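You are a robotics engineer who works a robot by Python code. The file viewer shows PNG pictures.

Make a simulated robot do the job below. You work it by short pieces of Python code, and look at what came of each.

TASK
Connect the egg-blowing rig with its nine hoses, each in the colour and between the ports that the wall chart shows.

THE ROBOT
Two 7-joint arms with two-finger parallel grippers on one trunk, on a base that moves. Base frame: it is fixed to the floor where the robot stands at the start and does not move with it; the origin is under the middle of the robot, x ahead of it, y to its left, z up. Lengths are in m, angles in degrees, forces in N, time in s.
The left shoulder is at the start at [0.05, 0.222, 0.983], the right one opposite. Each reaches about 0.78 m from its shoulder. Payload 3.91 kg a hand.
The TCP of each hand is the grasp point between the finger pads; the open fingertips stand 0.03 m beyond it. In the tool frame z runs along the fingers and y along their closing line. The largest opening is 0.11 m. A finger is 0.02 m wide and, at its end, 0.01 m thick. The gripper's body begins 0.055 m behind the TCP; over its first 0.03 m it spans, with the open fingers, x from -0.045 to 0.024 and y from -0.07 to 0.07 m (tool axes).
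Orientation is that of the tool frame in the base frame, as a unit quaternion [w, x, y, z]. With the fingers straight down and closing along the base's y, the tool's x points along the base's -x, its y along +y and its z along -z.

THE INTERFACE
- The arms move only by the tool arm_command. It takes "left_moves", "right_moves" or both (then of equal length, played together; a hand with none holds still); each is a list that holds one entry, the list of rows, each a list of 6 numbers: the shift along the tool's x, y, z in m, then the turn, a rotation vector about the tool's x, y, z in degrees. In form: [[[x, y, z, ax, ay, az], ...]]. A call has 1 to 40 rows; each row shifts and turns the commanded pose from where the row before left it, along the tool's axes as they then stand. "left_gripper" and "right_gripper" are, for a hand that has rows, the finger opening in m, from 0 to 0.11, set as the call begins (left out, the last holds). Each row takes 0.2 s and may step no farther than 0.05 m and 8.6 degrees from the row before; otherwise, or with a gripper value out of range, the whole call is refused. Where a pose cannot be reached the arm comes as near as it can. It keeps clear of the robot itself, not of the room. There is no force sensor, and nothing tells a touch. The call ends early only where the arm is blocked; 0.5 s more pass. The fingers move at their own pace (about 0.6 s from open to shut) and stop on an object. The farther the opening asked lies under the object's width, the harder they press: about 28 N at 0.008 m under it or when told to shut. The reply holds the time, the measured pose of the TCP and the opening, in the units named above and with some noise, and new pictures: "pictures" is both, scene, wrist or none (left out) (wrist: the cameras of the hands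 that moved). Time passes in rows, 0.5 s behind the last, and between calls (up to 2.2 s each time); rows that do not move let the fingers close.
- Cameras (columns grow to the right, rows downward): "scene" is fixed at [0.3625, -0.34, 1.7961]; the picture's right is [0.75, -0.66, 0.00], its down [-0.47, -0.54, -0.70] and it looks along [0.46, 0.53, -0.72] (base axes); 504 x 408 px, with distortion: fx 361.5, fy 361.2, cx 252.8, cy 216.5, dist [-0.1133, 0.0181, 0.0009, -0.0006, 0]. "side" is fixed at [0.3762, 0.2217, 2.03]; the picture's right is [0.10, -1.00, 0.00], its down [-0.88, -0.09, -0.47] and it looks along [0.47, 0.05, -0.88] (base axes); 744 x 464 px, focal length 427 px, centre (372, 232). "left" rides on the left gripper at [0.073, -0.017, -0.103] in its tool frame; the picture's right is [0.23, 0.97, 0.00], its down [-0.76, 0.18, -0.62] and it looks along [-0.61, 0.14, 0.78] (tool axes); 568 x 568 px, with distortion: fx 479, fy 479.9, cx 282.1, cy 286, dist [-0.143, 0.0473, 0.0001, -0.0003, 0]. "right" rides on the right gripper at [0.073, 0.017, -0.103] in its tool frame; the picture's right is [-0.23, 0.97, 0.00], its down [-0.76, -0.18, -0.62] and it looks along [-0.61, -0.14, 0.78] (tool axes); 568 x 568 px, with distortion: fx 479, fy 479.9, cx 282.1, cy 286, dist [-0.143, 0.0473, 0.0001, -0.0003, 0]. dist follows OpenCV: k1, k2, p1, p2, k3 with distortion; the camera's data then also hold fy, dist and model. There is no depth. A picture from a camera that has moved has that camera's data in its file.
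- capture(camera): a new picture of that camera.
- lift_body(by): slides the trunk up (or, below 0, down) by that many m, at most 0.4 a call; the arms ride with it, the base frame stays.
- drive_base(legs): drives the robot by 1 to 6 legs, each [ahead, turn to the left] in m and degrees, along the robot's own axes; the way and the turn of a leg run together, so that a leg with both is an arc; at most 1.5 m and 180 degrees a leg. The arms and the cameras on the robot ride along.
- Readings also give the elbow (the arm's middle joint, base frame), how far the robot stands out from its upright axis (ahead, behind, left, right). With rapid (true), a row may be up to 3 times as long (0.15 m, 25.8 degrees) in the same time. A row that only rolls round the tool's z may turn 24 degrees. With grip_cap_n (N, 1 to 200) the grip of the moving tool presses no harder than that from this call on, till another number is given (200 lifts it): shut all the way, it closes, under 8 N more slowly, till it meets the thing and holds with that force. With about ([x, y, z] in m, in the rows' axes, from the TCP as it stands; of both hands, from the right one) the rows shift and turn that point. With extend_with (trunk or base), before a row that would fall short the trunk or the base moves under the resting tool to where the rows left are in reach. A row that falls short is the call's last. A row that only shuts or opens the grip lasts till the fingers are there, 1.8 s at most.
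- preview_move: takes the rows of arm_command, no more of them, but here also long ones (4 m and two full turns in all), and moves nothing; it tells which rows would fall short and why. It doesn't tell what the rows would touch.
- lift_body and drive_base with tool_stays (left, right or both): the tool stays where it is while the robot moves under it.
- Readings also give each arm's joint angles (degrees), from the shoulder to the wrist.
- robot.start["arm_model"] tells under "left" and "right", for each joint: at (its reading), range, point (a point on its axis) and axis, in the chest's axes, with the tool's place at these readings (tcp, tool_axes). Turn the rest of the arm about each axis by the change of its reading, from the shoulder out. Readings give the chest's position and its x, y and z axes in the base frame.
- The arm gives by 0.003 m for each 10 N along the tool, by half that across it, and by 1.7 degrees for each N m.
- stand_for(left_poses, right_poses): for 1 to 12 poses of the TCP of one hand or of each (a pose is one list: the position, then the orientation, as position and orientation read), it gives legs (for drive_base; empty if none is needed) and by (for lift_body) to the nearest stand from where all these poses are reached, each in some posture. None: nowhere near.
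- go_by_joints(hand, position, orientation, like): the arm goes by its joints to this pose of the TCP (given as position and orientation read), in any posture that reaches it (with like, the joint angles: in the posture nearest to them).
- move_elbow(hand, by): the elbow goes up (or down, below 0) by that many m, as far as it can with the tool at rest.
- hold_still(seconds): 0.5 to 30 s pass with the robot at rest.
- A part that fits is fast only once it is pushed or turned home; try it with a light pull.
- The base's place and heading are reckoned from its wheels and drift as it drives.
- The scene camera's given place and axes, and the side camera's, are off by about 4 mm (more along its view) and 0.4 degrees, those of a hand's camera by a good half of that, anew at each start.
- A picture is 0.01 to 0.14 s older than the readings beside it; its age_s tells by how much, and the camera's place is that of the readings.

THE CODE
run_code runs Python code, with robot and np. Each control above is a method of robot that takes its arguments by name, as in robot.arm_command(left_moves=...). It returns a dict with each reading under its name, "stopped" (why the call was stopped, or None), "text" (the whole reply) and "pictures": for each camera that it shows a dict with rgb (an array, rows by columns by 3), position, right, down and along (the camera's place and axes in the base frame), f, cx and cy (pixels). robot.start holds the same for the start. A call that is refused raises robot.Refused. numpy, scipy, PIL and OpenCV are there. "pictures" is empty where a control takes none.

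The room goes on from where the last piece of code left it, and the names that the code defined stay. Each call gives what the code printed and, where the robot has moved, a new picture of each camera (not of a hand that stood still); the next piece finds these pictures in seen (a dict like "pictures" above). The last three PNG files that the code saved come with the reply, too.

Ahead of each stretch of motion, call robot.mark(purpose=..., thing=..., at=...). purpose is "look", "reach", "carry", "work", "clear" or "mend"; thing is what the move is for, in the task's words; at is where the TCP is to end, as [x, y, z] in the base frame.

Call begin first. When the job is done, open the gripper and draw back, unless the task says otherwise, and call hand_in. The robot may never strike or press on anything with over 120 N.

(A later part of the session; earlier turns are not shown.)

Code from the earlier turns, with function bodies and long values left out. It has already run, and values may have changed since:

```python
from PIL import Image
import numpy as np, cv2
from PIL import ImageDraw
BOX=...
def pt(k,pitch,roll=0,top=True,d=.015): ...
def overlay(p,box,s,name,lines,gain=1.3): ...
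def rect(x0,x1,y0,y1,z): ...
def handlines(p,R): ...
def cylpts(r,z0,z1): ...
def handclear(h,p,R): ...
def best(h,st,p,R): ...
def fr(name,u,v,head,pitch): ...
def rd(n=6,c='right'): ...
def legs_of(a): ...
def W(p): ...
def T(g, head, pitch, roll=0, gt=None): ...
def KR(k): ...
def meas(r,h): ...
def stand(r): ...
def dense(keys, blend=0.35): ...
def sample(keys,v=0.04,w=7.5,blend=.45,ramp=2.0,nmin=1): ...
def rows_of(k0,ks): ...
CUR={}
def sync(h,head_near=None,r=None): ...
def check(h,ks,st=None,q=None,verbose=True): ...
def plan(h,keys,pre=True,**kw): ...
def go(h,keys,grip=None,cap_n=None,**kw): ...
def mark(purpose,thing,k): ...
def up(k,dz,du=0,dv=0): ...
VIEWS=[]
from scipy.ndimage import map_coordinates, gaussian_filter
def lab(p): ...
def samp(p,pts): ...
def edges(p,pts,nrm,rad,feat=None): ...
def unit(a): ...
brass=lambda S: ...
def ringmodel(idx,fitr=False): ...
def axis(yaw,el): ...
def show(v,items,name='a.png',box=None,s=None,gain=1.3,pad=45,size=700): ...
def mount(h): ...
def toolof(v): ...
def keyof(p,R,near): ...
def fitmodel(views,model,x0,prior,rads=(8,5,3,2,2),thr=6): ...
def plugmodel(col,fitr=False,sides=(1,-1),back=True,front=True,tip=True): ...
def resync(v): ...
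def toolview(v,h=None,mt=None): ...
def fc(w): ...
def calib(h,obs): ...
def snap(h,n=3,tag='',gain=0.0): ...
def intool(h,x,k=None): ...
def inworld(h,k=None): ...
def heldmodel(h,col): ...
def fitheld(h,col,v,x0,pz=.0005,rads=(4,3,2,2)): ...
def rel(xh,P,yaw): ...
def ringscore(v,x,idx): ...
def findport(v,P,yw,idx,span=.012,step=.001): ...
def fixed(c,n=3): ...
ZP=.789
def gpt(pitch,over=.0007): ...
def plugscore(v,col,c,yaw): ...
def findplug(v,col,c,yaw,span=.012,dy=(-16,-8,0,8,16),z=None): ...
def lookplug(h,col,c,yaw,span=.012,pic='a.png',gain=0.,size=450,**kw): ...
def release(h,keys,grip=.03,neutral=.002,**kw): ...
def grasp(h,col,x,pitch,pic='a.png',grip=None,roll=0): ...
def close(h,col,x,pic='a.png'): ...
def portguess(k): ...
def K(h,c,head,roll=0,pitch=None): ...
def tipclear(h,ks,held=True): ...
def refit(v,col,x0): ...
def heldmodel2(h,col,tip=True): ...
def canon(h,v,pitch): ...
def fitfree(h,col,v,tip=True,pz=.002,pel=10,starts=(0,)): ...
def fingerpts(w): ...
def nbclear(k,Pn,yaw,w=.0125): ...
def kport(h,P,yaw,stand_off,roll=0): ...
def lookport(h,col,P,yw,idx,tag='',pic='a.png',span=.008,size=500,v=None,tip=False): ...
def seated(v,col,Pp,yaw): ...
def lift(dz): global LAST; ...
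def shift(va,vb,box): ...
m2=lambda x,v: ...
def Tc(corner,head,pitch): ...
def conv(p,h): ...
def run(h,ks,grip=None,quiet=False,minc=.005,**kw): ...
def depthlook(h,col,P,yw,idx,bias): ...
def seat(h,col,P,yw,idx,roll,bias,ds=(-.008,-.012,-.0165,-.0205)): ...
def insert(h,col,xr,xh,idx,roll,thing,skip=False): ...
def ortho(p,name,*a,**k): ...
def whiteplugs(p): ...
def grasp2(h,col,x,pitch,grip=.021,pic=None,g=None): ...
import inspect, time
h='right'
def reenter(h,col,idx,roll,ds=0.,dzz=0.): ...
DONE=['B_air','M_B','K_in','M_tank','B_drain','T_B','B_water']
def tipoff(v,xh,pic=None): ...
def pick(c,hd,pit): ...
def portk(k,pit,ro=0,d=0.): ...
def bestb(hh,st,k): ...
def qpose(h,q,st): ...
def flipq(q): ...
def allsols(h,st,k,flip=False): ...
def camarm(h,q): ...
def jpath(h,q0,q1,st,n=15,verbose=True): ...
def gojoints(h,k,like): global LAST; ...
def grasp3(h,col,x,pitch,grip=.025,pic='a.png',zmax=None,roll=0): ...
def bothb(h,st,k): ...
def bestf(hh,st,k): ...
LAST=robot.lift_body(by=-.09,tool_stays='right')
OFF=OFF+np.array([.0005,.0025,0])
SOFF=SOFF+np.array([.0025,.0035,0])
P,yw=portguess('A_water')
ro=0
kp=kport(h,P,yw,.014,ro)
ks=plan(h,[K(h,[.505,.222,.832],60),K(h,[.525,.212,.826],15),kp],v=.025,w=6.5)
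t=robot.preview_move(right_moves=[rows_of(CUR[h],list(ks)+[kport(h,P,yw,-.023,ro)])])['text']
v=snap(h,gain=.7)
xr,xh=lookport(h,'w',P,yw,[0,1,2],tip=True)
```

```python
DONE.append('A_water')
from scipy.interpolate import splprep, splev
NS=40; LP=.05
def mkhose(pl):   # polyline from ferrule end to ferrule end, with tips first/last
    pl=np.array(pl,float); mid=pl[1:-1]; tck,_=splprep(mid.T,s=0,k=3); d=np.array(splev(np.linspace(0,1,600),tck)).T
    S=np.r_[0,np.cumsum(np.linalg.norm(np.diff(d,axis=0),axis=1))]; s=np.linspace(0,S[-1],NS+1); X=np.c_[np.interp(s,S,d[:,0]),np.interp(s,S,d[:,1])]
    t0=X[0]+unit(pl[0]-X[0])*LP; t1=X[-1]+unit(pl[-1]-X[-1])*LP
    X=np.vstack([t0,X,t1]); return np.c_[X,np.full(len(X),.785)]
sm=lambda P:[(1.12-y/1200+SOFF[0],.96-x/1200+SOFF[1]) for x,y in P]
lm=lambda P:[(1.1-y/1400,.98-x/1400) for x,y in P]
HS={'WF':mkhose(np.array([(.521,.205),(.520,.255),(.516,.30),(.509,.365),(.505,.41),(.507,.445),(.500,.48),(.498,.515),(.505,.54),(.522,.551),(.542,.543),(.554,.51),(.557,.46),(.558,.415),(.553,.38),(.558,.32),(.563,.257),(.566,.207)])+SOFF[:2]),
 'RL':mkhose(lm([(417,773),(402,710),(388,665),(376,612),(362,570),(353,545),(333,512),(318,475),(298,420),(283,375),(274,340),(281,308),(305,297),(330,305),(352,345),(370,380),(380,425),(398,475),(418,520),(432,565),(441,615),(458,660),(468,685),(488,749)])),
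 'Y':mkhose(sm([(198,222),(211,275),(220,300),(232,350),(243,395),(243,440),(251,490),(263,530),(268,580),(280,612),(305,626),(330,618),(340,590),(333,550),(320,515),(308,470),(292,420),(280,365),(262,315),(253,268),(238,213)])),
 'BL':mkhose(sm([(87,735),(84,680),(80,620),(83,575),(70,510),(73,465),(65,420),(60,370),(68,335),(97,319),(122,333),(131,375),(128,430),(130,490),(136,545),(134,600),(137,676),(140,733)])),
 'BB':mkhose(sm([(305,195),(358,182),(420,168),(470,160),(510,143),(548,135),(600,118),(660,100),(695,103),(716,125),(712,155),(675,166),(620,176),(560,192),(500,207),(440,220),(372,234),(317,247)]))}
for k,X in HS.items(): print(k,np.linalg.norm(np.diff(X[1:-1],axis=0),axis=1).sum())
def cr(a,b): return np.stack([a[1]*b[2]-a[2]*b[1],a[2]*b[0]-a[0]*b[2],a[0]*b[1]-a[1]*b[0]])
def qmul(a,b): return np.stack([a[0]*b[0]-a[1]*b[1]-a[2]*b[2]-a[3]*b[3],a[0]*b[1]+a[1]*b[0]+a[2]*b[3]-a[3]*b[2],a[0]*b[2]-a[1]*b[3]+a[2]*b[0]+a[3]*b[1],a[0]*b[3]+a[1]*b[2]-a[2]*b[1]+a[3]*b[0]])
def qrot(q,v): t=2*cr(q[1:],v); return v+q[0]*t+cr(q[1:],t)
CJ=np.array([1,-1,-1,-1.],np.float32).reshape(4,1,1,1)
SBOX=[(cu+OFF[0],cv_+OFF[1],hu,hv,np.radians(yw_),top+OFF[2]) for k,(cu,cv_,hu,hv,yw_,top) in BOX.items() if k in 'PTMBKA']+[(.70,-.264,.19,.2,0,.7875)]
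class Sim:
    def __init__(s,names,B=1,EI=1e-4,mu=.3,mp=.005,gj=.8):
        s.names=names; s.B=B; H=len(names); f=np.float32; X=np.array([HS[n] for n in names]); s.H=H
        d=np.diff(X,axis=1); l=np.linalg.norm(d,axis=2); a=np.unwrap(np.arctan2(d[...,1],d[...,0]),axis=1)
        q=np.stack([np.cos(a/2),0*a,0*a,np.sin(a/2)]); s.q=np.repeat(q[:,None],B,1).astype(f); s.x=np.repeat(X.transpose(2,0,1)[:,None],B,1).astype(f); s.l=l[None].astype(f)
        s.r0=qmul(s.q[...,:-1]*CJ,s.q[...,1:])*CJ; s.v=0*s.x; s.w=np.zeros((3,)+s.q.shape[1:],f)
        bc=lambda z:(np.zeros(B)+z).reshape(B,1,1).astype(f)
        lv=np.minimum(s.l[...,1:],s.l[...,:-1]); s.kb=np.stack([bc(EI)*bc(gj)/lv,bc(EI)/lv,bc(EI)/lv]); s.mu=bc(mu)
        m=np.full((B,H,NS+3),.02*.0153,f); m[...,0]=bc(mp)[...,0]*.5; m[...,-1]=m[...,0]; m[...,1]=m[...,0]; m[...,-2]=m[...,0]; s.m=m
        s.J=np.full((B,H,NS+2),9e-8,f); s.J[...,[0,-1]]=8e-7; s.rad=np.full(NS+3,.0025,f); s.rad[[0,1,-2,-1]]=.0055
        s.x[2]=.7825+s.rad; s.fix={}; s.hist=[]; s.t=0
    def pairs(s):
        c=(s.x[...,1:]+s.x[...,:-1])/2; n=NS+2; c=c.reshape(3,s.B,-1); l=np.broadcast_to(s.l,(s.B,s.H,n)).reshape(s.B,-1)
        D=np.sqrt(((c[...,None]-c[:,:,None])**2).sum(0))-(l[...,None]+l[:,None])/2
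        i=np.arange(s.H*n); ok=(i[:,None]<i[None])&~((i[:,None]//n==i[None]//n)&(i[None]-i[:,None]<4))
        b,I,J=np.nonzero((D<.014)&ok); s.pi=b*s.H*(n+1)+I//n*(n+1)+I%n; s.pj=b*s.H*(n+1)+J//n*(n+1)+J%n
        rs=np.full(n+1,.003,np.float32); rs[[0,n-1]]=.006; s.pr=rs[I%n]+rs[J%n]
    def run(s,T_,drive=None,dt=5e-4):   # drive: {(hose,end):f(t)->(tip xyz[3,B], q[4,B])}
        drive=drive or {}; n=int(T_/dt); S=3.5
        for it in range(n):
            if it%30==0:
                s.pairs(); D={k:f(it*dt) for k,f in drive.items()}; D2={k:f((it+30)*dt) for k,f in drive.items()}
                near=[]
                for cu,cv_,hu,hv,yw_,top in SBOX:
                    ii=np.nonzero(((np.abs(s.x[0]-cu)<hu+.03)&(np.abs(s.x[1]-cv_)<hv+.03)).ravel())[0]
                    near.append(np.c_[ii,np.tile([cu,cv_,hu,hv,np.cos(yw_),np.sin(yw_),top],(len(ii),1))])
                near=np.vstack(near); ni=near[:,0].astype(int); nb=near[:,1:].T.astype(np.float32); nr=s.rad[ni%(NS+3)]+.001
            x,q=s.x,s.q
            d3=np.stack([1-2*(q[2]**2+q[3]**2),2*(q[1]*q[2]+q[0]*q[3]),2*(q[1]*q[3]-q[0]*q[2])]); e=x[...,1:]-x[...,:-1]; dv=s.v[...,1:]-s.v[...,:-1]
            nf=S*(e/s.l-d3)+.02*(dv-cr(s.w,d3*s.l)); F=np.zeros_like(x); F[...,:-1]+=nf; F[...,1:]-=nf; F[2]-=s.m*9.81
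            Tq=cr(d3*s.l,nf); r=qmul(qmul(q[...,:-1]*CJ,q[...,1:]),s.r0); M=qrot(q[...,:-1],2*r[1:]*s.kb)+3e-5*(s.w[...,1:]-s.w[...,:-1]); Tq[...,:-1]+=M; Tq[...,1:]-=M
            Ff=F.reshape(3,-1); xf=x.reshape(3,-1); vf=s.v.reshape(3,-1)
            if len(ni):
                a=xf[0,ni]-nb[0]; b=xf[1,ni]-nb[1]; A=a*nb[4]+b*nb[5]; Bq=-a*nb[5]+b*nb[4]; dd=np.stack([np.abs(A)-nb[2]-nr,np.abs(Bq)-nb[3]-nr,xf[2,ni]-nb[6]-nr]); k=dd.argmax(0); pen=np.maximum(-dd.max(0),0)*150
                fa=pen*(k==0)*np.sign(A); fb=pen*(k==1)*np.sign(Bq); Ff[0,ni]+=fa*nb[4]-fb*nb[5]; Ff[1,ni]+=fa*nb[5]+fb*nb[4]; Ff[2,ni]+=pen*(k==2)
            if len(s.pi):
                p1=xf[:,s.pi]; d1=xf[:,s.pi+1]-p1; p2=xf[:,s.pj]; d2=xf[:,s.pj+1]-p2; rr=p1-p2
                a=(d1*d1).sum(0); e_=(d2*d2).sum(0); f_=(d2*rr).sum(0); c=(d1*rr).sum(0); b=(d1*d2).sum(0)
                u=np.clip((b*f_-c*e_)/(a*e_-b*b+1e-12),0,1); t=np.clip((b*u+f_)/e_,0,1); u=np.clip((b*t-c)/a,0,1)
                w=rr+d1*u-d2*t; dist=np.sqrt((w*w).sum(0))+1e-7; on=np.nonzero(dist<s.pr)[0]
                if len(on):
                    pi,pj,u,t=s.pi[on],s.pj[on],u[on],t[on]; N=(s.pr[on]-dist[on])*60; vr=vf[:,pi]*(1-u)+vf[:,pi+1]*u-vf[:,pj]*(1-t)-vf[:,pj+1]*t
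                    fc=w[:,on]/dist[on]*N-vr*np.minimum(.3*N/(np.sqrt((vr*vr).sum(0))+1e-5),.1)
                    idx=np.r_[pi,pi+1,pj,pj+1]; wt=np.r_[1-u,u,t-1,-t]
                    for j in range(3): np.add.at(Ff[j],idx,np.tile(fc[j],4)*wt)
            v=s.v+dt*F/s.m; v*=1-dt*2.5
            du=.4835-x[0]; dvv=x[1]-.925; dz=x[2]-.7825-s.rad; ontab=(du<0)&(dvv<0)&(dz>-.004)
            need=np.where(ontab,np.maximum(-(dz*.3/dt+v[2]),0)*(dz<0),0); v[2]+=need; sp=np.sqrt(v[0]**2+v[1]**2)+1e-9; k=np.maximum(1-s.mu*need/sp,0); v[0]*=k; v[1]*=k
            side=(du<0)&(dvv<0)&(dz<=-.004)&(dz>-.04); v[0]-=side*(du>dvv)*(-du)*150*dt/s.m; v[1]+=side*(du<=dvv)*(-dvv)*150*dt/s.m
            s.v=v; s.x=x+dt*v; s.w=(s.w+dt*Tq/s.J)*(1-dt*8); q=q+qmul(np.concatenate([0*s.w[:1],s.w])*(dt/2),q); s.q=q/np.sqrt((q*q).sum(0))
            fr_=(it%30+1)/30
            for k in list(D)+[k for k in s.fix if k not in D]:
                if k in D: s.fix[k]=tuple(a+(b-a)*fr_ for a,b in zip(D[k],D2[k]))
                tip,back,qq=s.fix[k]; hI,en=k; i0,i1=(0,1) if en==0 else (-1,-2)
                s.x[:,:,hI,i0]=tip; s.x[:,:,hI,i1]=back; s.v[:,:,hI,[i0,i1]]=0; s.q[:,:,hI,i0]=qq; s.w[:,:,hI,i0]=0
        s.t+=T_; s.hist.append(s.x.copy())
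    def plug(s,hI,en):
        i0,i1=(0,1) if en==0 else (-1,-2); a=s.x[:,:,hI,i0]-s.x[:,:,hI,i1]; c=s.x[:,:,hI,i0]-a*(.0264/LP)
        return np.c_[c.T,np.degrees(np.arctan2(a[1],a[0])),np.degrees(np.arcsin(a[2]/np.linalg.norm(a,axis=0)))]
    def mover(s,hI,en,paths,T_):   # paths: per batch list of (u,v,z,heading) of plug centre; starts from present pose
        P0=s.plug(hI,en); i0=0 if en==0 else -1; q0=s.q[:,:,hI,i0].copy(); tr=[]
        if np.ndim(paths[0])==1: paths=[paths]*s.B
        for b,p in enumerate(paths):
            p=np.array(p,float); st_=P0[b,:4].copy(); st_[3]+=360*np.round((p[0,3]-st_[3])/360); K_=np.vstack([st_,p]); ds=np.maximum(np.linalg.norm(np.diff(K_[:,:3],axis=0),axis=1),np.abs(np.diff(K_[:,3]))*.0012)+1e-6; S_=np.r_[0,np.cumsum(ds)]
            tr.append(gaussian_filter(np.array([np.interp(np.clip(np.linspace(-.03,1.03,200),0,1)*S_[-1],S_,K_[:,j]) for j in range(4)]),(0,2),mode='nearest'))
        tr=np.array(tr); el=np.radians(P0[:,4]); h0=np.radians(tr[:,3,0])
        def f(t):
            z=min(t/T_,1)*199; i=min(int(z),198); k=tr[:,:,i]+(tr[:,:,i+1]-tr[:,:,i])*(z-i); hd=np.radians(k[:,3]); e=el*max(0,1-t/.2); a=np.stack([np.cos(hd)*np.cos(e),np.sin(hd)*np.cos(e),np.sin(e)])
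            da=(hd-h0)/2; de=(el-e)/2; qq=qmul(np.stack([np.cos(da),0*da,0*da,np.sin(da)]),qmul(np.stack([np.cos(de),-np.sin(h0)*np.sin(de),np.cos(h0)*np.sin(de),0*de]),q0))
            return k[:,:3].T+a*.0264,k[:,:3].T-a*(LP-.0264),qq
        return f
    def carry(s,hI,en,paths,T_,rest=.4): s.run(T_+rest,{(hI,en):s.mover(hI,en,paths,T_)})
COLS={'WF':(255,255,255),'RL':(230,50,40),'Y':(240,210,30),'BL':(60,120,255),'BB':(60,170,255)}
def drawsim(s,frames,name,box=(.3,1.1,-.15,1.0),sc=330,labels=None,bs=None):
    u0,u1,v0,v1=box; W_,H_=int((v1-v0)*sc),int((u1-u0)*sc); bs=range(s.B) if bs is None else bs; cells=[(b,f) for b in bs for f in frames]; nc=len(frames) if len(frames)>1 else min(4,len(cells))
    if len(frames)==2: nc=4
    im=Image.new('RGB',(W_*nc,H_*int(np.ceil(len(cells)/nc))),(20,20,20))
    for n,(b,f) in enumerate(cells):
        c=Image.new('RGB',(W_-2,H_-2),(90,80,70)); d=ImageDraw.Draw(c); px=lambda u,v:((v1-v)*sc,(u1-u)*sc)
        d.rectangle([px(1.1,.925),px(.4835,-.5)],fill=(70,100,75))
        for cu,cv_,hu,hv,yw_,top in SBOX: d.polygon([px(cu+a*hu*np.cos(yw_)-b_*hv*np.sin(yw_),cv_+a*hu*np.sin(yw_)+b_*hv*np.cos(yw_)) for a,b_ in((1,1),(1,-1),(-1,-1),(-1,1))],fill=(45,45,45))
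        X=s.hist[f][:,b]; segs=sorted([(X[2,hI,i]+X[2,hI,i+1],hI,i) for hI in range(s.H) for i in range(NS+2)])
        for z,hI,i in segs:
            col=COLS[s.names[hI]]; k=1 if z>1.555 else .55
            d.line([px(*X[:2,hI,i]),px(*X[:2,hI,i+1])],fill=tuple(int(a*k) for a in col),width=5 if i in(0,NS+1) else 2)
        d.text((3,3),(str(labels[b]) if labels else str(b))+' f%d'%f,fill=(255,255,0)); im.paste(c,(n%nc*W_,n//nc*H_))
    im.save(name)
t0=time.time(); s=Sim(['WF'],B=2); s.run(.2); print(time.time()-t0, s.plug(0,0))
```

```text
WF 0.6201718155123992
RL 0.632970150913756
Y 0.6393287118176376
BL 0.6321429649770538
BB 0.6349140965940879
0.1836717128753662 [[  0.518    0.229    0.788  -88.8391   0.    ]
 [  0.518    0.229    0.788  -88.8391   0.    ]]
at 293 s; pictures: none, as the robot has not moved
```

```python
t0=time.time()
PAR=[(EI,mu) for EI in (1e-4,2.5e-4,6e-4) for mu in (.1,.25,.6)]
s=Sim(['WF'],B=len(PAR),EI=np.array([p[0] for p in PAR]),mu=np.array([p[1] for p in PAR]))
s.carry(0,0,[(.517,.205,.803,-88),(.525,.10,.812,-84),(.56,.04,.825,-70),(.64,.015,.845,-45)],2.6,1.0); A1=s.plug(0,1)
s.carry(0,0,[(.74,.018,.86,-20),(.85,.032,.845,-4),(.915,.036,.8235,0),(.943,.036,.8235,0)],3,1.0); A2=s.plug(0,1)
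s.carry(0,1,[(.66,.10,.80,30),(.58,.15,.80,50),(.55,.181,.789,67)],3,.5)
del s.fix[(0,1)]; s.run(1.5); A3=s.plug(0,1)
for p,a,b,c in zip(PAR,A1,A2,A3): print(p,np.round(a[[0,1,2,3]],2),np.round(b[[0,1,3]],2),np.round(c[[0,1,3]],3))
drawsim(s,[0,1,2,3],'a.png',box=(.25,1.0,-.15,.6),sc=270,labels=PAR); print(time.time()-t0)
```

```text
(0.0001, 0.1) [  0.66   0.06   0.79 -46.31] [ 0.88  0.15 20.74] [  0.516   0.244 131.144]
(0.0001, 0.25) [  0.59   0.19   0.79 -63.24] [0.61 0.18 7.16] [ 0.541  0.2   66.364]
(0.0001, 0.6) [   0.56    0.23    0.79 -104.25] [  0.57   0.23 -59.42] [ 0.55   0.181 66.478]
(0.00025, 0.1) [  0.67   0.04   0.79 -41.31] [  0.93   0.03 -18.8 ] [  0.539   0.271 117.524]
(0.00025, 0.25) [  0.67   0.06   0.79 -46.31] [0.91 0.1  4.25] [  0.517   0.248 132.899]
(0.00025, 0.6) [  0.59   0.19   0.79 -83.42] [0.61 0.18 6.9 ] [ 0.538  0.208 74.154]
(0.0006, 0.1) [  0.66   0.02   0.79 -49.24] [  0.93  -0.03 -27.99] [  0.563   0.261 110.664]
(0.0006, 0.25) [  0.67   0.04   0.79 -47.58] [  0.91  -0.05 -37.57] [  0.55    0.263 115.919]
(0.0006, 0.6) [  0.66   0.06   0.79 -54.23] [  0.9   -0.02 -40.08] [  0.517   0.25  130.917]
11.445042371749878
at 293 s; pictures: a.png
```

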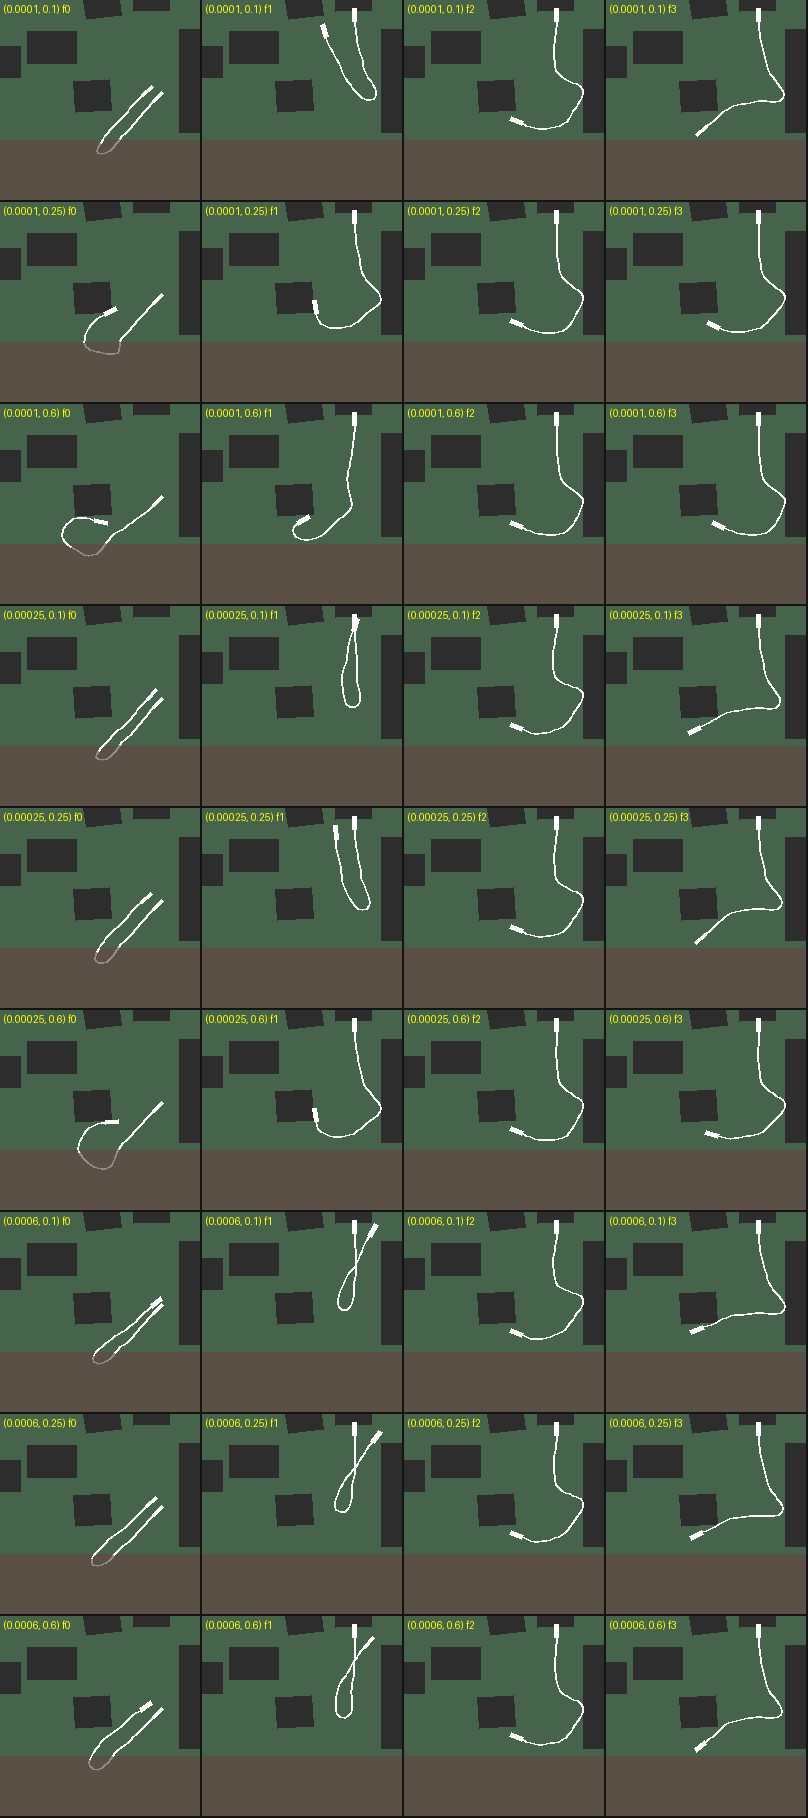

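```python
t0=time.time()
PAR=[(EI,round(EI/r_,2),mp) for EI in (1.5e-4,3e-4) for mp,rs in ((.005,(5.5e-4,7e-4,8.5e-4)),(.002,(3.2e-4,4.2e-4,5.2e-4))) for r_ in rs]
s=Sim(['WF'],B=len(PAR),EI=np.array([p[0] for p in PAR]),mu=np.array([p[1] for p in PAR]),mp=np.array([p[2] for p in PAR]))
s.carry(0,0,[(.517,.205,.803,-88),(.525,.10,.812,-84),(.56,.04,.825,-70),(.64,.015,.845,-45)],2.6,1.0); A1=s.plug(0,1)
s.carry(0,0,[(.74,.018,.86,-20),(.85,.032,.845,-4),(.915,.036,.8235,0),(.943,.036,.8235,0)],3,1.0); A2=s.plug(0,1)
s.carry(0,1,[(.66,.10,.80,30),(.58,.15,.80,50),(.55,.181,.789,67)],3,.5)
del s.fix[(0,1)]; s.run(1.5); A3=s.plug(0,1)
for b_,(p,a,b,c) in enumerate(zip(PAR,A1,A2,A3)): print(p,np.round(a[[0,1,3]],2),np.round(s.hist[0][0,b_].min(),2),np.round(b[[0,1,3]],2),np.round(c[[0,1,3]],3),'touchdown u',s.x[0,b_,0,np.argmax(s.x[2,b_,0]<.787)].round(2))
drawsim(s,[0,1],'a.png',box=(.25,1.0,-.15,.6),sc=270,labels=PAR); print(time.time()-t0)
```

```text
(0.00015, 0.27, 0.005) [  0.63   0.12 -48.83] 0.41 [ 0.7   0.19 24.52] [  0.517   0.239 113.056] touchdown u 0.77
(0.00015, 0.21, 0.005) [  0.65   0.08 -41.6 ] 0.41 [ 0.81  0.19 29.91] [  0.515   0.241 125.629] touchdown u 0.76
(0.00015, 0.18, 0.005) [  0.66   0.07 -39.93] 0.42 [ 0.85  0.17 26.45] [  0.516   0.243 129.852] touchdown u 0.76
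(0.00015, 0.47, 0.002) [  0.59   0.14 -81.69] 0.42 [0.69 0.19 3.75] [  0.509   0.23  104.921] touchdown u 0.75
(0.00015, 0.36, 0.002) [  0.64   0.07 -68.97] 0.43 [0.85 0.16 9.4 ] [  0.506   0.236 122.941] touchdown u 0.77
(0.00015, 0.29, 0.002) [  0.66   0.06 -61.6 ] 0.44 [0.88 0.14 9.23] [  0.497   0.23  132.501] touchdown u 0.76
(0.0003, 0.55, 0.005) [  0.62   0.12 -62.34] 0.4 [ 0.73  0.2  27.65] [  0.516   0.238 118.698] touchdown u 0.74
(0.0003, 0.43, 0.005) [  0.65   0.08 -51.35] 0.4 [ 0.84  0.16 17.63] [  0.514   0.241 129.421] touchdown u 0.74
(0.0003, 0.35, 0.005) [  0.66   0.07 -43.82] 0.4 [0.89 0.12 5.38] [  0.515   0.244 133.821] touchdown u 0.74
(0.0003, 0.94, 0.002) [  0.59   0.13 -83.95] 0.42 [ 0.74  0.2  24.96] [  0.507   0.231 109.838] touchdown u 0.74
(0.0003, 0.71, 0.002) [  0.64   0.07 -66.96] 0.43 [  0.89   0.05 -32.85] [  0.498   0.231 129.445] touchdown u 0.74
(0.0003, 0.58, 0.002) [  0.66   0.06 -64.98] 0.44 [  0.88  -0.03 -49.28] [  0.496   0.231 135.244] touchdown u 0.74
14.365701913833618
at 293 s; pictures: a.png
```

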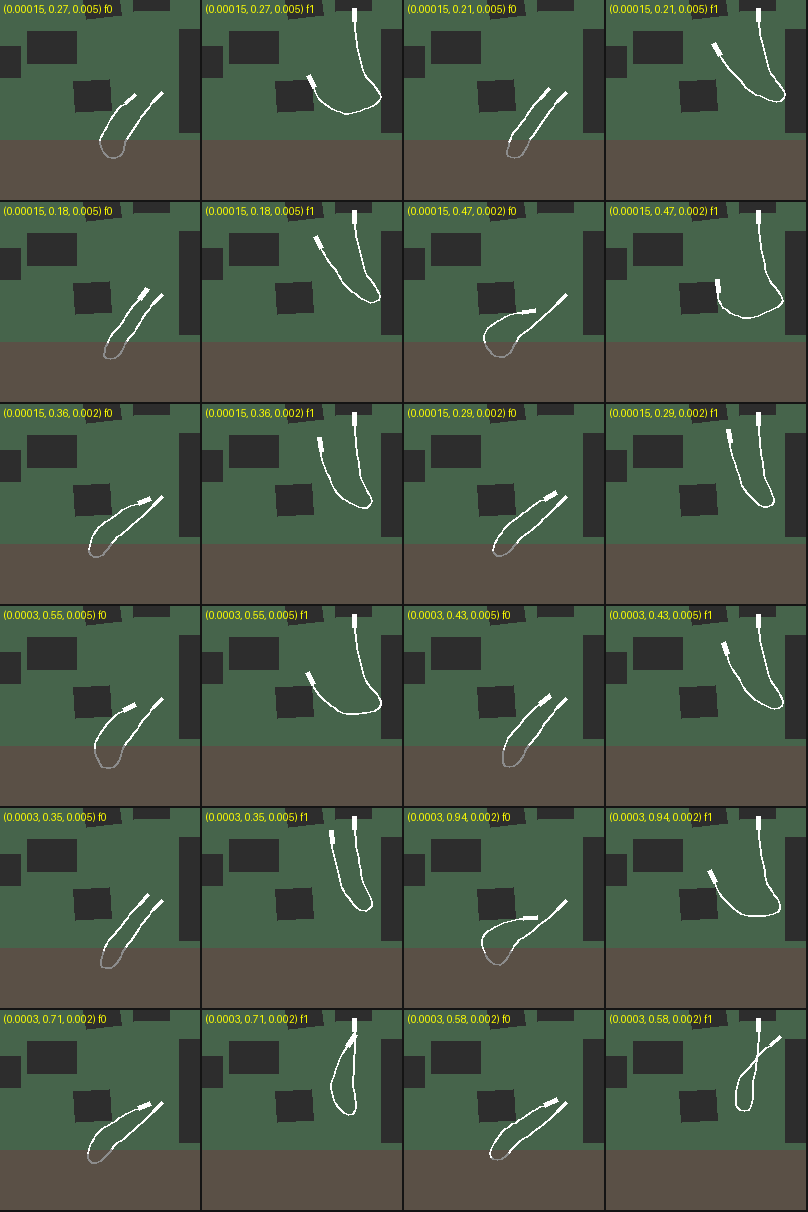

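```python
ENS=[(3e-4,.55,.005),(3e-4,.88,.002),(3.5e-4,.72,.0035)]
def mk(names,n,ens=(2,)):
    E=np.array([ENS[e] for i in range(n) for e in ens]); s=Sim(names,B=len(E),EI=E[:,0],mu=E[:,1],mp=E[:,2]); s.ne=len(ens)
    if 'RL' in names and 'Y' in names:
        r_,y_=names.index('RL'),names.index('Y')
        s.x[2,:,r_]+=.008*np.clip((s.x[0,:,r_]-.66)/.04,0,1); s.x[2,:,y_]+=.009*np.clip((.68-s.x[0,:,y_])/.04,0,1)
    s.run(.3); s.hist=[]; return s
def rep(paths,s): return [p for p in paths for _ in range(s.ne)]
def pend(k,d=(.014,-.0137)): 
    P,yw=portguess(k); return [tuple(P-axis(yw,0)*(dd+.0264))+(yw,) for dd in d]
TA=pend('T_A'); AD=pend('A_drain')
t0=time.time()
def cands(c):
    u,v_=c
    return {'direct':[(u-.01,v_-.005,.82,-155),(.575,.61,.83,-90),(.625,.585,.83,-30)]+TA,
    'detour':[(u-.02,v_-.015,.81,-140),(.555,.55,.815,-100),(.57,.44,.82,-80),(.62,.53,.83,-30)]+TA,
    'Adrain':[(u-.02,v_-.015,.81,-140),(.555,.55,.815,-100),(.53,.38,.82,-70),(.53,.31,.825,-20)]+AD,
    'CW':[(u-.01,v_,.82,175),(.57,v_-.01,.83,90),(.625,.595,.83,30)]+TA,
    'high':[(u,v_,.87,-165),(.60,.60,.89,-90),(.635,.585,.86,-30)]+TA,
    'push':[(u+.03,v_-.01,.81,-160),(.65,.62,.83,-90),(.66,.59,.83,-30)]+TA}
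ims=[]
for en,c in ((1,(.588,.639)),(0,(.572,.688))):
    C=cands(c); s=mk(['RL','Y'],len(C)); s.carry(0,en,rep(list(C.values()),s),4,1.2)
    for k,a,b,c_ in zip(C,s.plug(0,1-en),s.plug(1,0),s.plug(1,1)): print(en,k,np.round(a,2),np.round(b[[0,1,3]],2),np.round(c_[[0,1,3]],2))
    drawsim(s,[0],'ab'[en]+'.png',box=(.3,1.0,.15,1.0),sc=380,labels=list(C))
print(time.time()-t0)
```

```text
1 direct [   0.57    0.68    0.79 -156.61    0.  ] [ 0.91  0.79 13.93] [ 0.92  0.75 15.74]
1 detour [   0.51    0.67    0.79 -150.03    0.  ] [ 0.91  0.79 13.23] [ 0.92  0.75 15.76]
1 Adrain [  0.45   0.7    0.78 175.88 -11.78] [ 0.9   0.79 13.19] [ 0.92  0.75 10.06]
1 CW [  0.55   0.69   0.79 177.21   0.  ] [ 0.91  0.79 13.93] [ 0.92  0.75 15.46]
1 high [   0.57    0.68    0.79 -156.19    0.  ] [ 0.91  0.79 13.93] [ 0.92  0.75 15.62]
1 push [   0.56    0.67    0.79 -140.24    0.  ] [ 0.91  0.79 13.59] [ 0.92  0.75 13.47]
0 direct [   0.56    0.61    0.79 -162.7     0.  ] [ 0.91  0.79 13.92] [ 0.92  0.75 15.22]
0 detour [   0.52    0.54    0.79 -142.08    0.  ] [ 0.91  0.79 13.48] [ 0.92  0.75 15.22]
0 Adrain [  0.45   0.45   0.78 168.71 -10.12] [ 0.87  0.78 28.66] [ 0.9   0.75 22.55]
0 CW [   0.56    0.64    0.79 -169.      0.  ] [ 0.91  0.79 13.93] [ 0.92  0.75 15.13]
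0 high [   0.57    0.63    0.79 -169.9     0.  ] [ 0.91  0.79 14.4 ] [0.92 0.76 7.87]
0 push [   0.57    0.62    0.79 -169.43    0.  ] [ 0.91  0.79 13.87] [ 0.92  0.75 14.04]
21.226770401000977
at 293 s; pictures: b.png, a.png
```

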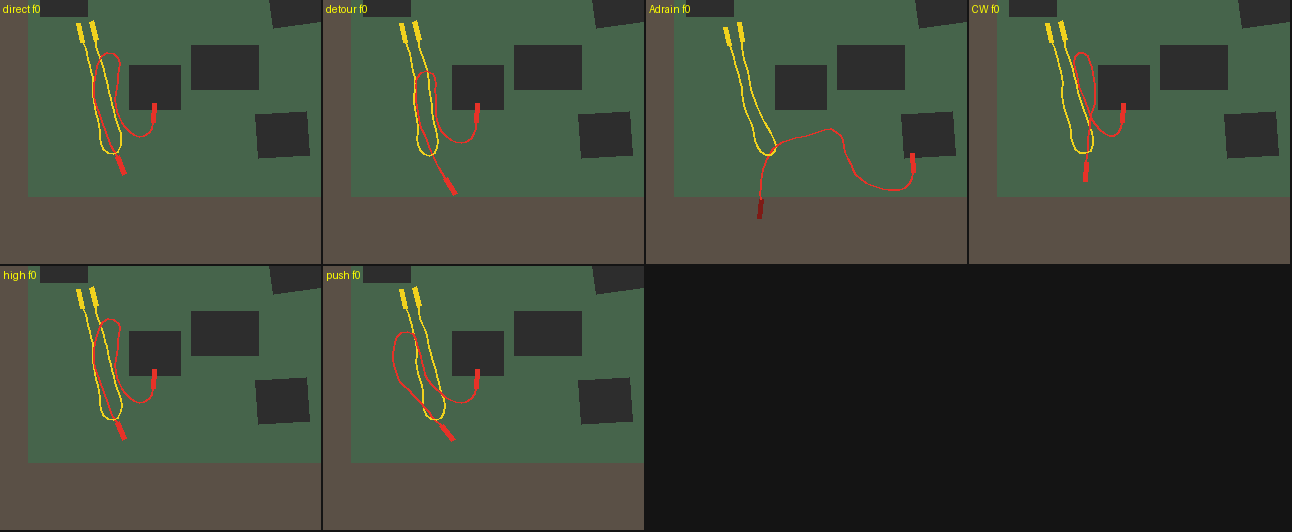

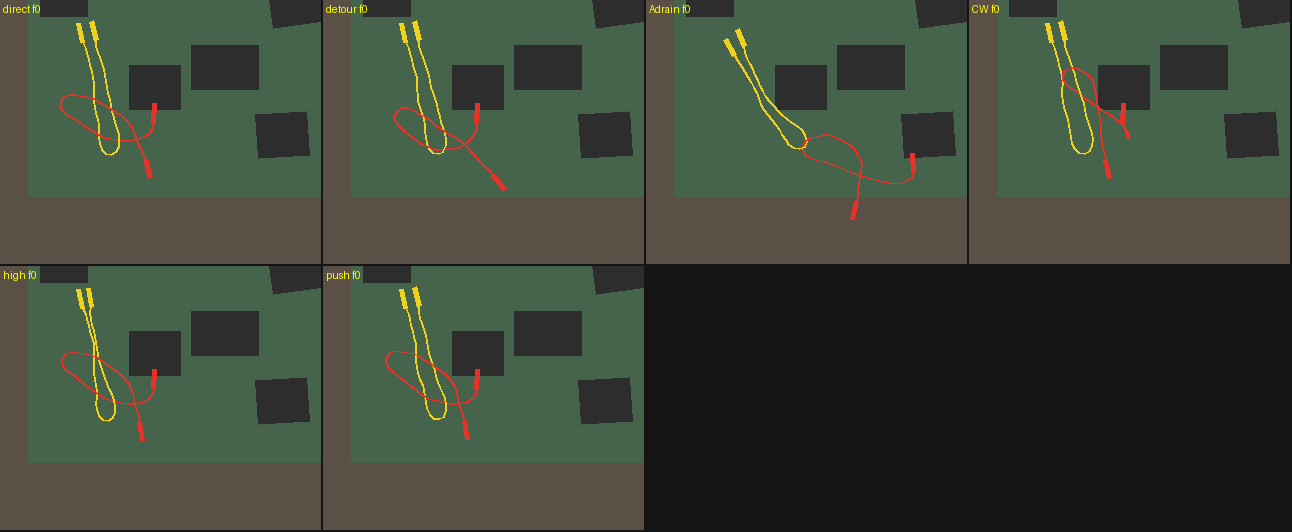

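```python
import copy
t0=time.time()
s=mk(['RL','Y'],2,(0,1,2)); s.carry(0,1,cands((.588,.639))['direct'],4,1.0); print(np.round(s.plug(0,0),2))
P2=[[(.555,.665,.815,-145),(.54,.58,.82,-100),(.53,.42,.825,-70),(.525,.32,.825,-20)]+AD,[(.555,.665,.85,-145),(.54,.58,.87,-100),(.52,.42,.86,-50),(.525,.32,.835,-10)]+AD]
s.carry(0,0,rep(P2,s),4,1.0); print(np.round(np.c_[s.plug(1,0)[:,[0,1,3]],s.plug(1,1)[:,[0,1,3]]],2))
drawsim(s,[0,1],'a.png',box=(.3,1.0,.15,1.0),sc=380); SRL=copy.deepcopy(s); print(time.time()-t0)
hl='left'; st=stand(LAST)
for hd_,pit_ in ((197,33),(205,33),(208,33),(205,28),(205,38)):
    k=T([.590,.639,ZP],hd_,pit_); print(hd_,pit_,handclear(hl,k[:3]-OFF,KR(k)),allsols(hl,st,k))
```

```text
[[   0.56    0.68    0.79 -158.84    0.  ]
 [   0.57    0.68    0.79 -157.21    0.82]
 [   0.57    0.68    0.79 -156.61    0.  ]
 [   0.56    0.68    0.79 -158.84    0.  ]
 [   0.57    0.68    0.79 -157.21    0.82]
 [   0.57    0.68    0.79 -156.61    0.  ]]
[[ 0.78  0.75 27.95  0.8   0.72 28.32]
 [ 0.8   0.76 27.69  0.83  0.73 26.94]
 [ 0.78  0.75 27.62  0.8   0.72 27.55]
 [ 0.77  0.75 27.54  0.79  0.72 27.64]
 [ 0.79  0.76 26.52  0.82  0.73 25.39]
 [ 0.77  0.75 27.35  0.79  0.72 27.16]]
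17.7675199508667
197 33 (np.float64(0.005457833554757589), 'Tcyl:wrist') [(array([  58.,   71.,  -80.,   86.,  -71.,   88., -127.]), 27, np.float64(0.001)), (array([  66.,   71.,  -90.,   86.,  -69.,   86., -128.]), 29, np.float64(0.001)), (array([  44.,   70.,  -61.,   86.,  -77.,   93., -125.]), 22, np.float64(0.001))]
205 33 (np.float64(0.01634872651748135), 'T:body') [(array([  55.,   74.,  -77.,   88.,  -69.,   85., -122.]), 30, np.float64(0.016)), (array([  63.,   74.,  -88.,   88.,  -67.,   82., -123.]), 33, np.float64(0.016)), (array([  71.,   74.,  -97.,   88.,  -64.,   80., -123.]), 35, np.float64(0.016)), (array([  37.,   71.,  -54.,   88.,  -75.,   90., -120.]), 25, np.float64(0.016))]
208 33 (np.float64(0.02008569761326718), 'T:body') [(array([  54.,   75.,  -76.,   88.,  -68.,   83., -120.]), 32, np.float64(0.022)), (array([  63.,   75.,  -87.,   88.,  -66.,   81., -121.]), 34, np.float64(0.022)), (array([  71.,   75.,  -97.,   88.,  -64.,   79., -122.]), 36, np.float64(0.022)), (array([  35.,   72.,  -51.,   88.,  -75.,   89., -118.]), 26, np.float64(0.022))]
205 28 (np.float64(0.022232240751851942), 'T:body') [(array([  55.,   76.,  -77.,   93.,  -73.,   81., -118.]), 34, np.float64(0.021)), (array([  64.,   76.,  -88.,   93.,  -71.,   79., -119.]), 36, np.float64(0.021)), (array([  72.,   76.,  -98.,   93.,  -69.,   77., -119.]), 38, np.float64(0.021)), (array([  34.,   73.,  -51.,   93.,  -80.,   88., -116.]), 27, np.float64(0.021))]
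205 38 (np.float64(0.010865425417935629), 'T:body') [(array([  55.,   71.,  -78.,   82.,  -65.,   88., -125.]), 27, np.float64(0.014)), (array([  63.,   72.,  -88.,   82.,  -62.,   86., -126.]), 29, np.float64(0.014)), (array([  69.,   72.,  -97.,   82.,  -60.,   84., -127.]), 31, np.float64(0.014)), (array([  41.,   69.,  -58.,   82.,  -71.,   93., -123.]), 22, np.float64(0.014))]
at 293 s; pictures: a.png
```

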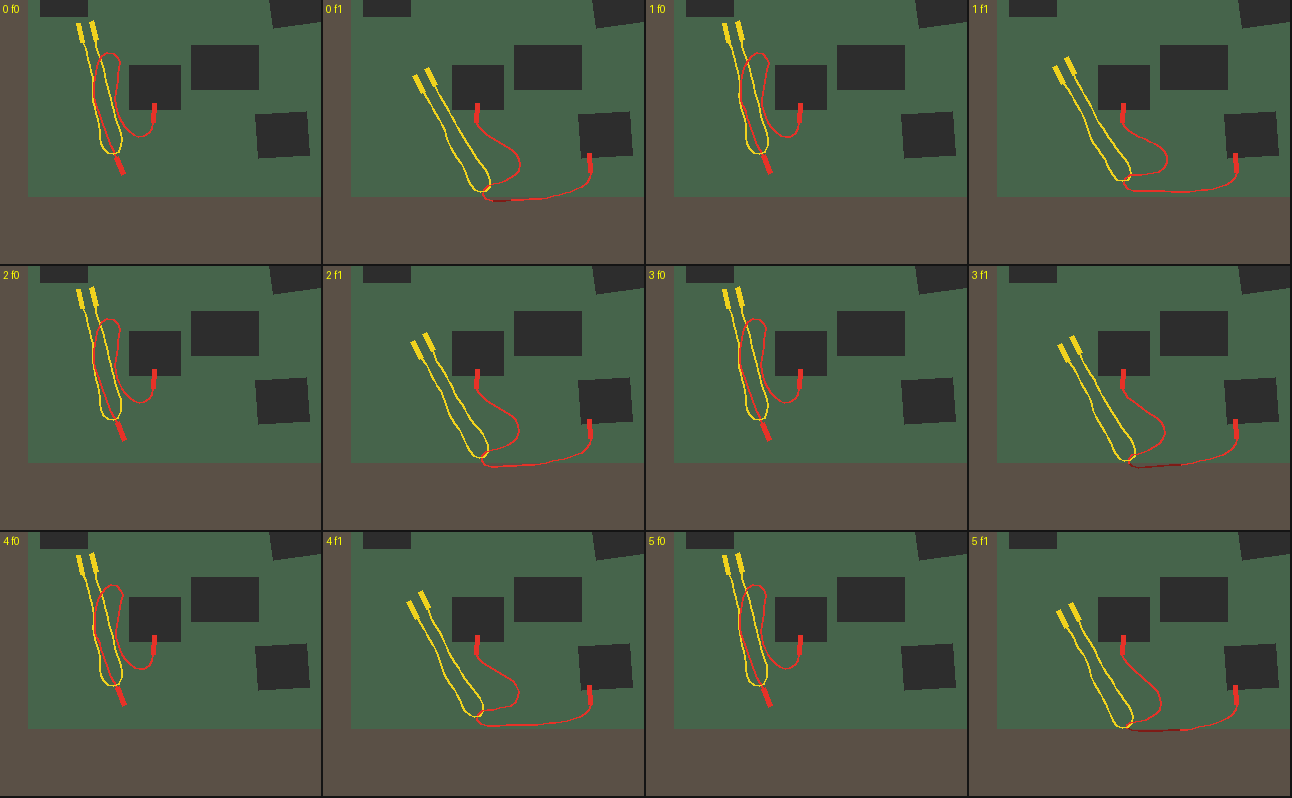

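```python
def run2(ksl,ksr,gl=None,gr=None):
    global LAST
    n=max(len(ksl),len(ksr)); assert n<=40
    pad=lambda ks:np.vstack([ks]+[ks[-1]]*(n-len(ks))); ksl,ksr=pad(ksl),pad(ksr)
    a=dict(left_moves=[rows_of(CUR['left'],ksl)],right_moves=[rows_of(CUR['right'],ksr)])
    t=robot.preview_move(**a)['text']; assert t.startswith('every'),t
    if gl is not None: a['left_gripper']=gl
    if gr is not None: a['right_gripper']=gr
    r=robot.arm_command(**a); LAST=r
    for hh,ks in (('left',ksl),('right',ksr)):
        CUR[hh]=ks[-1].copy(); p,R=meas(r,hh); print(hh,r['time'],np.round((p-CUR[hh][:3])*1e3,1),r[hh+'_joint angles'],r[hh+'_gripper_width'],r['stopped'])
    return r
ksr=release('right',[np.r_[.48,.19,.90,0,33,0],np.r_[.36,.04,.97,-15,28,0]],v=.035,w=6)
vl=snap('left'); x=lookplug('left','r',[.590,.639],195,span=.008,pic=None)
pit=35; c=np.array([.590,.639,ZP]); g=T(c,208,pit); pre=up(g,.04)
ksl=plan('left',[np.r_[.555,.66,1.08,188,14,0],np.r_[.59,.665,.93,207,30,0],pre],v=.035,w=5); tipclear('left',ksl,False)
print(robot.preview_move(left_moves=[rows_of(CUR['left'],list(ksl)+[g])])['text'])
```

```text
rows 13 hand (np.float64(0.035), 'A:body', 0) arm 0.121 margin 7 bad [] q [  63.   82.  -61.  137. -110.   74.   45.]
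plug [  0.5907   0.6395   0.7872 197.7375] r 6.66 (0.04, 52, 52) above corner -469.4 err [ 0.3  0.7 -0.  -0.   0.1  0. ]
rows 17 hand (np.float64(0.028), 'T:body', 16) arm 0.030 margin 2 bad [] q [ -57.  118.   15.   90.  -36.   68. -135.]
preview: every row is in reach
fingers/plug (0.076, 'T', 16)
every row is in reach
at 293 s; pictures: scene, side
```

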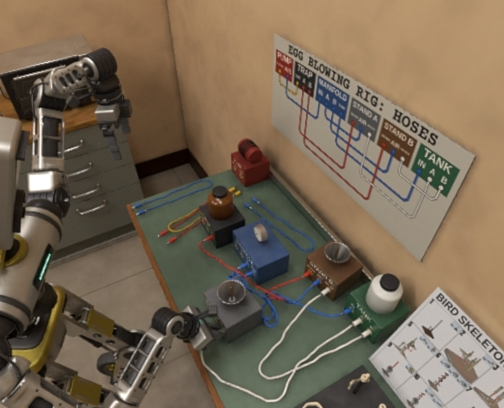

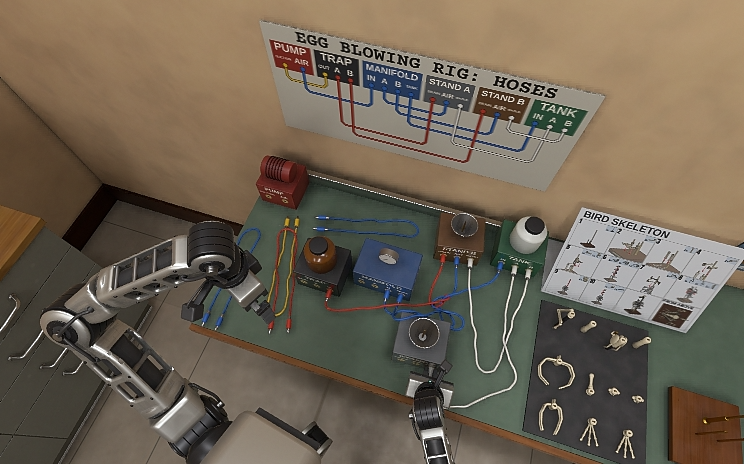

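```python
hl='left'; st=stand(LAST); q0=np.array(LAST['left_joint angles'],float)
kB=np.r_[.575,.665,.95,207,28,0]; S_=allsols(hl,st,kB); print(S_)
qB=S_[0][0]; jpath(hl,q0,qB,st,9)
P,yw=portguess('T_A')
ks_=sample([kB,pre,g,up(g,.03),T([.575,.61,.83],270,pit),T([.625,.585,.83],330,pit),T(np.array(TA[0][:3]),360,pit),T(np.array(TA[1][:3])+[.008,0,0],360,pit)],v=.05,w=15); q=qB
for k in ks_: q=check(hl,[k],st,q)
ksr=release('right',[np.r_[.485,.19,.895,0,33,0],np.r_[.41,.03,.95,-15,30,0]],v=.035,w=6)
```

```text
[(array([  66.,   89.,  -69.,  107.,  -65.,   97., -108.]), 18, np.float64(0.119)), (array([  81.,   89.,  -84.,  107.,  -65.,   96., -108.]), 19, np.float64(0.119)), (array([  91.,   89.,  -94.,  107.,  -64.,   96., -109.]), 19, np.float64(0.119)), (array([  20.,   88.,  -22.,  107.,  -66.,   98., -108.]), 17, np.float64(0.119))]
(array([0.515, 0.6  , 1.287]), 0.379, 0.329, np.float64(0.345), array([ 0.,  0., -1.]))
(array([0.539, 0.645, 1.262]), 0.353, 0.303, np.float64(0.345), array([-0.02, -0.06, -1.  ]))
(array([0.557, 0.683, 1.227]), 0.318, 0.27, np.float64(0.345), array([-0.05, -0.13, -0.99]))
(array([0.57 , 0.711, 1.183]), 0.278, 0.234, np.float64(0.345), array([-0.1 , -0.19, -0.98]))
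(array([0.579, 0.724, 1.133]), 0.236, 0.199, np.float64(0.326), array([-0.16, -0.24, -0.96]))
(array([0.584, 0.724, 1.082]), 0.19, 0.17, np.float64(0.275), array([-0.22, -0.27, -0.94]))
(array([0.585, 0.711, 1.033]), 0.143, 0.148, np.float64(0.221), array([-0.29, -0.28, -0.91]))
(array([0.581, 0.69 , 0.988]), 0.107, 0.132, np.float64(0.167), array([-0.36, -0.26, -0.9 ]))
(array([0.574, 0.666, 0.949]), 0.085, 0.119, np.float64(0.118), array([-0.42, -0.2 , -0.88]))
rows 1 hand (np.float64(0.076), 'Tcyl:body', 0) arm 0.106 margin 20 bad [] q [  65.   88.  -70.  105.  -65.   95. -110.]
rows 1 hand (np.float64(0.061), 'Tcyl:body', 0) arm 0.069 margin 23 bad [] q [  62.   83.  -73.   99.  -66.   92. -113.]
rows 1 hand (np.float64(0.031), 'Tcyl:wrist', 0) arm 0.032 margin 27 bad [] q [  59.   77.  -76.   91.  -65.   88. -118.]
rows 1 hand (np.float64(0.02), 'T:body', 0) arm 0.027 margin 29 bad [] q [  57.   75.  -78.   88.  -66.   86. -120.]
rows 1 hand (np.float64(0.034), 'T:body', 0) arm 0.053 margin 37 bad [] q [  56.   81.  -77.   94.  -62.   78. -109.]
rows 1 hand (np.float64(0.043), 'T:body', 0) arm 0.081 margin 43 bad [] q [ 54.  87. -77. 101. -59.  67. -98.]
rows 1 hand (np.float64(0.059), 'T:body', 0) arm 0.108 margin 36 bad [] q [ 52.  92. -78. 108. -58.  55. -86.]
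rows 1 hand (np.float64(0.073), 'T:body', 0) arm 0.131 margin 29 bad [] q [ 50.  97. -79. 115. -61.  43. -72.]
rows 1 hand (np.float64(0.082), 'T:body', 0) arm 0.147 margin 23 bad [] q [ 47.  99. -79. 121. -71.  32. -51.]
rows 1 hand (np.float64(0.082), 'T:body', 0) arm 0.156 margin 18 bad [] q [ 43.  99. -76. 126. -94.  25. -16.]
rows 1 hand (np.float64(0.083), 'T:body', 0) arm 0.160 margin 14 bad [] q [  45.   97.  -78.  130. -124.   28.   25.]
rows 1 hand (np.float64(0.082), 'Tcyl:cam', 0) arm 0.160 margin 12 bad [] q [  48.   93.  -80.  132. -142.   40.   54.]
rows 1 hand (np.float64(0.07), 'Tcyl:cam', 0) arm 0.151 margin 12 bad [] q [  49.   87.  -79.  132. -148.   53.   71.]
rows 1 hand (np.float64(0.053), 'Tcyl:cam', 0) arm 0.132 margin 15 bad [] q [  50.   80.  -77.  128. -149.   65.   83.]
rows 1 hand (np.float64(0.025), 'Tcyl:cam', 0) arm 0.101 margin 18 bad [] q [  52.   76.  -76.  122. -146.   69.   85.]
rows 1 hand (np.float64(0.01), 'Tcyl:cam', 0) arm 0.086 margin 19 bad [] q [  53.   75.  -76.  118. -145.   67.   83.]
rows 12 hand (np.float64(0.035), 'A:body', 0) arm 0.121 margin 13 bad [] q [  62.   72.  -63.  128. -117.   73.   45.]
at 293 s; pictures: none, as the robot has not moved
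```

```python
t=robot.preview_move(right_moves=[rows_of(CUR['right'],ksr)])['text']; assert t.startswith('every'),t
mark('clear','white hose plug in Stand A WATER',ksr[-1])
r=run('right',ksr,grip=.028)
h='left'; c=np.array([.5907,.6395,ZP]); g=T(c,208,pit); pre=up(g,.04)
mark('reach','inner plug of the second red hose',g)
r=gojoints(h,kB,qB)
ks=plan(h,[pre],v=.025,w=4)
r=run(h,ks,grip=.027)
x=lookplug(h,'r',c,197.7,gain=.7)
```

```text
t=296.2 err mm [-2.   0.1  0.9] deg [-0.01  0.43  0.12] w=0.0285 q=[27.9, 53.5, -19.0, 127.8, -126.4, 94.7, 31.6] zc=1.1322 stop=None
t 299.8 err [-0.6 -0.5 -0.4] [-0.1  0.1  0.1] [45.6, 88.5, -47.8, 106.4, -64.9, 97.3, -108.2] None [0.2306, 0.4146, 1.1326]
rows 7 hand (np.float64(0.028), 'T:body', 6) arm 0.030 margin 18 bad [] q [  45.   75.  -59.   89.  -69.   92. -117.]
preview: every row is in reach
t=301.6 err mm [-1.3  0.8 -0.4] deg [ 0.14 -0.06 -0.06] w=0.0272 q=[40.0, 74.3, -52.5, 89.5, -70.6, 93.9, -116.1] zc=1.1326 stop=None
plug [  0.59     0.6398   0.7893 197.6781] r 6.74 (0.04, 52, 52) above corner -31.5 err [-0.5  0.8 -0.3 -0.  -0.1 -0. ]
at 302 s; pictures: scene, right, left, side, a.png
```

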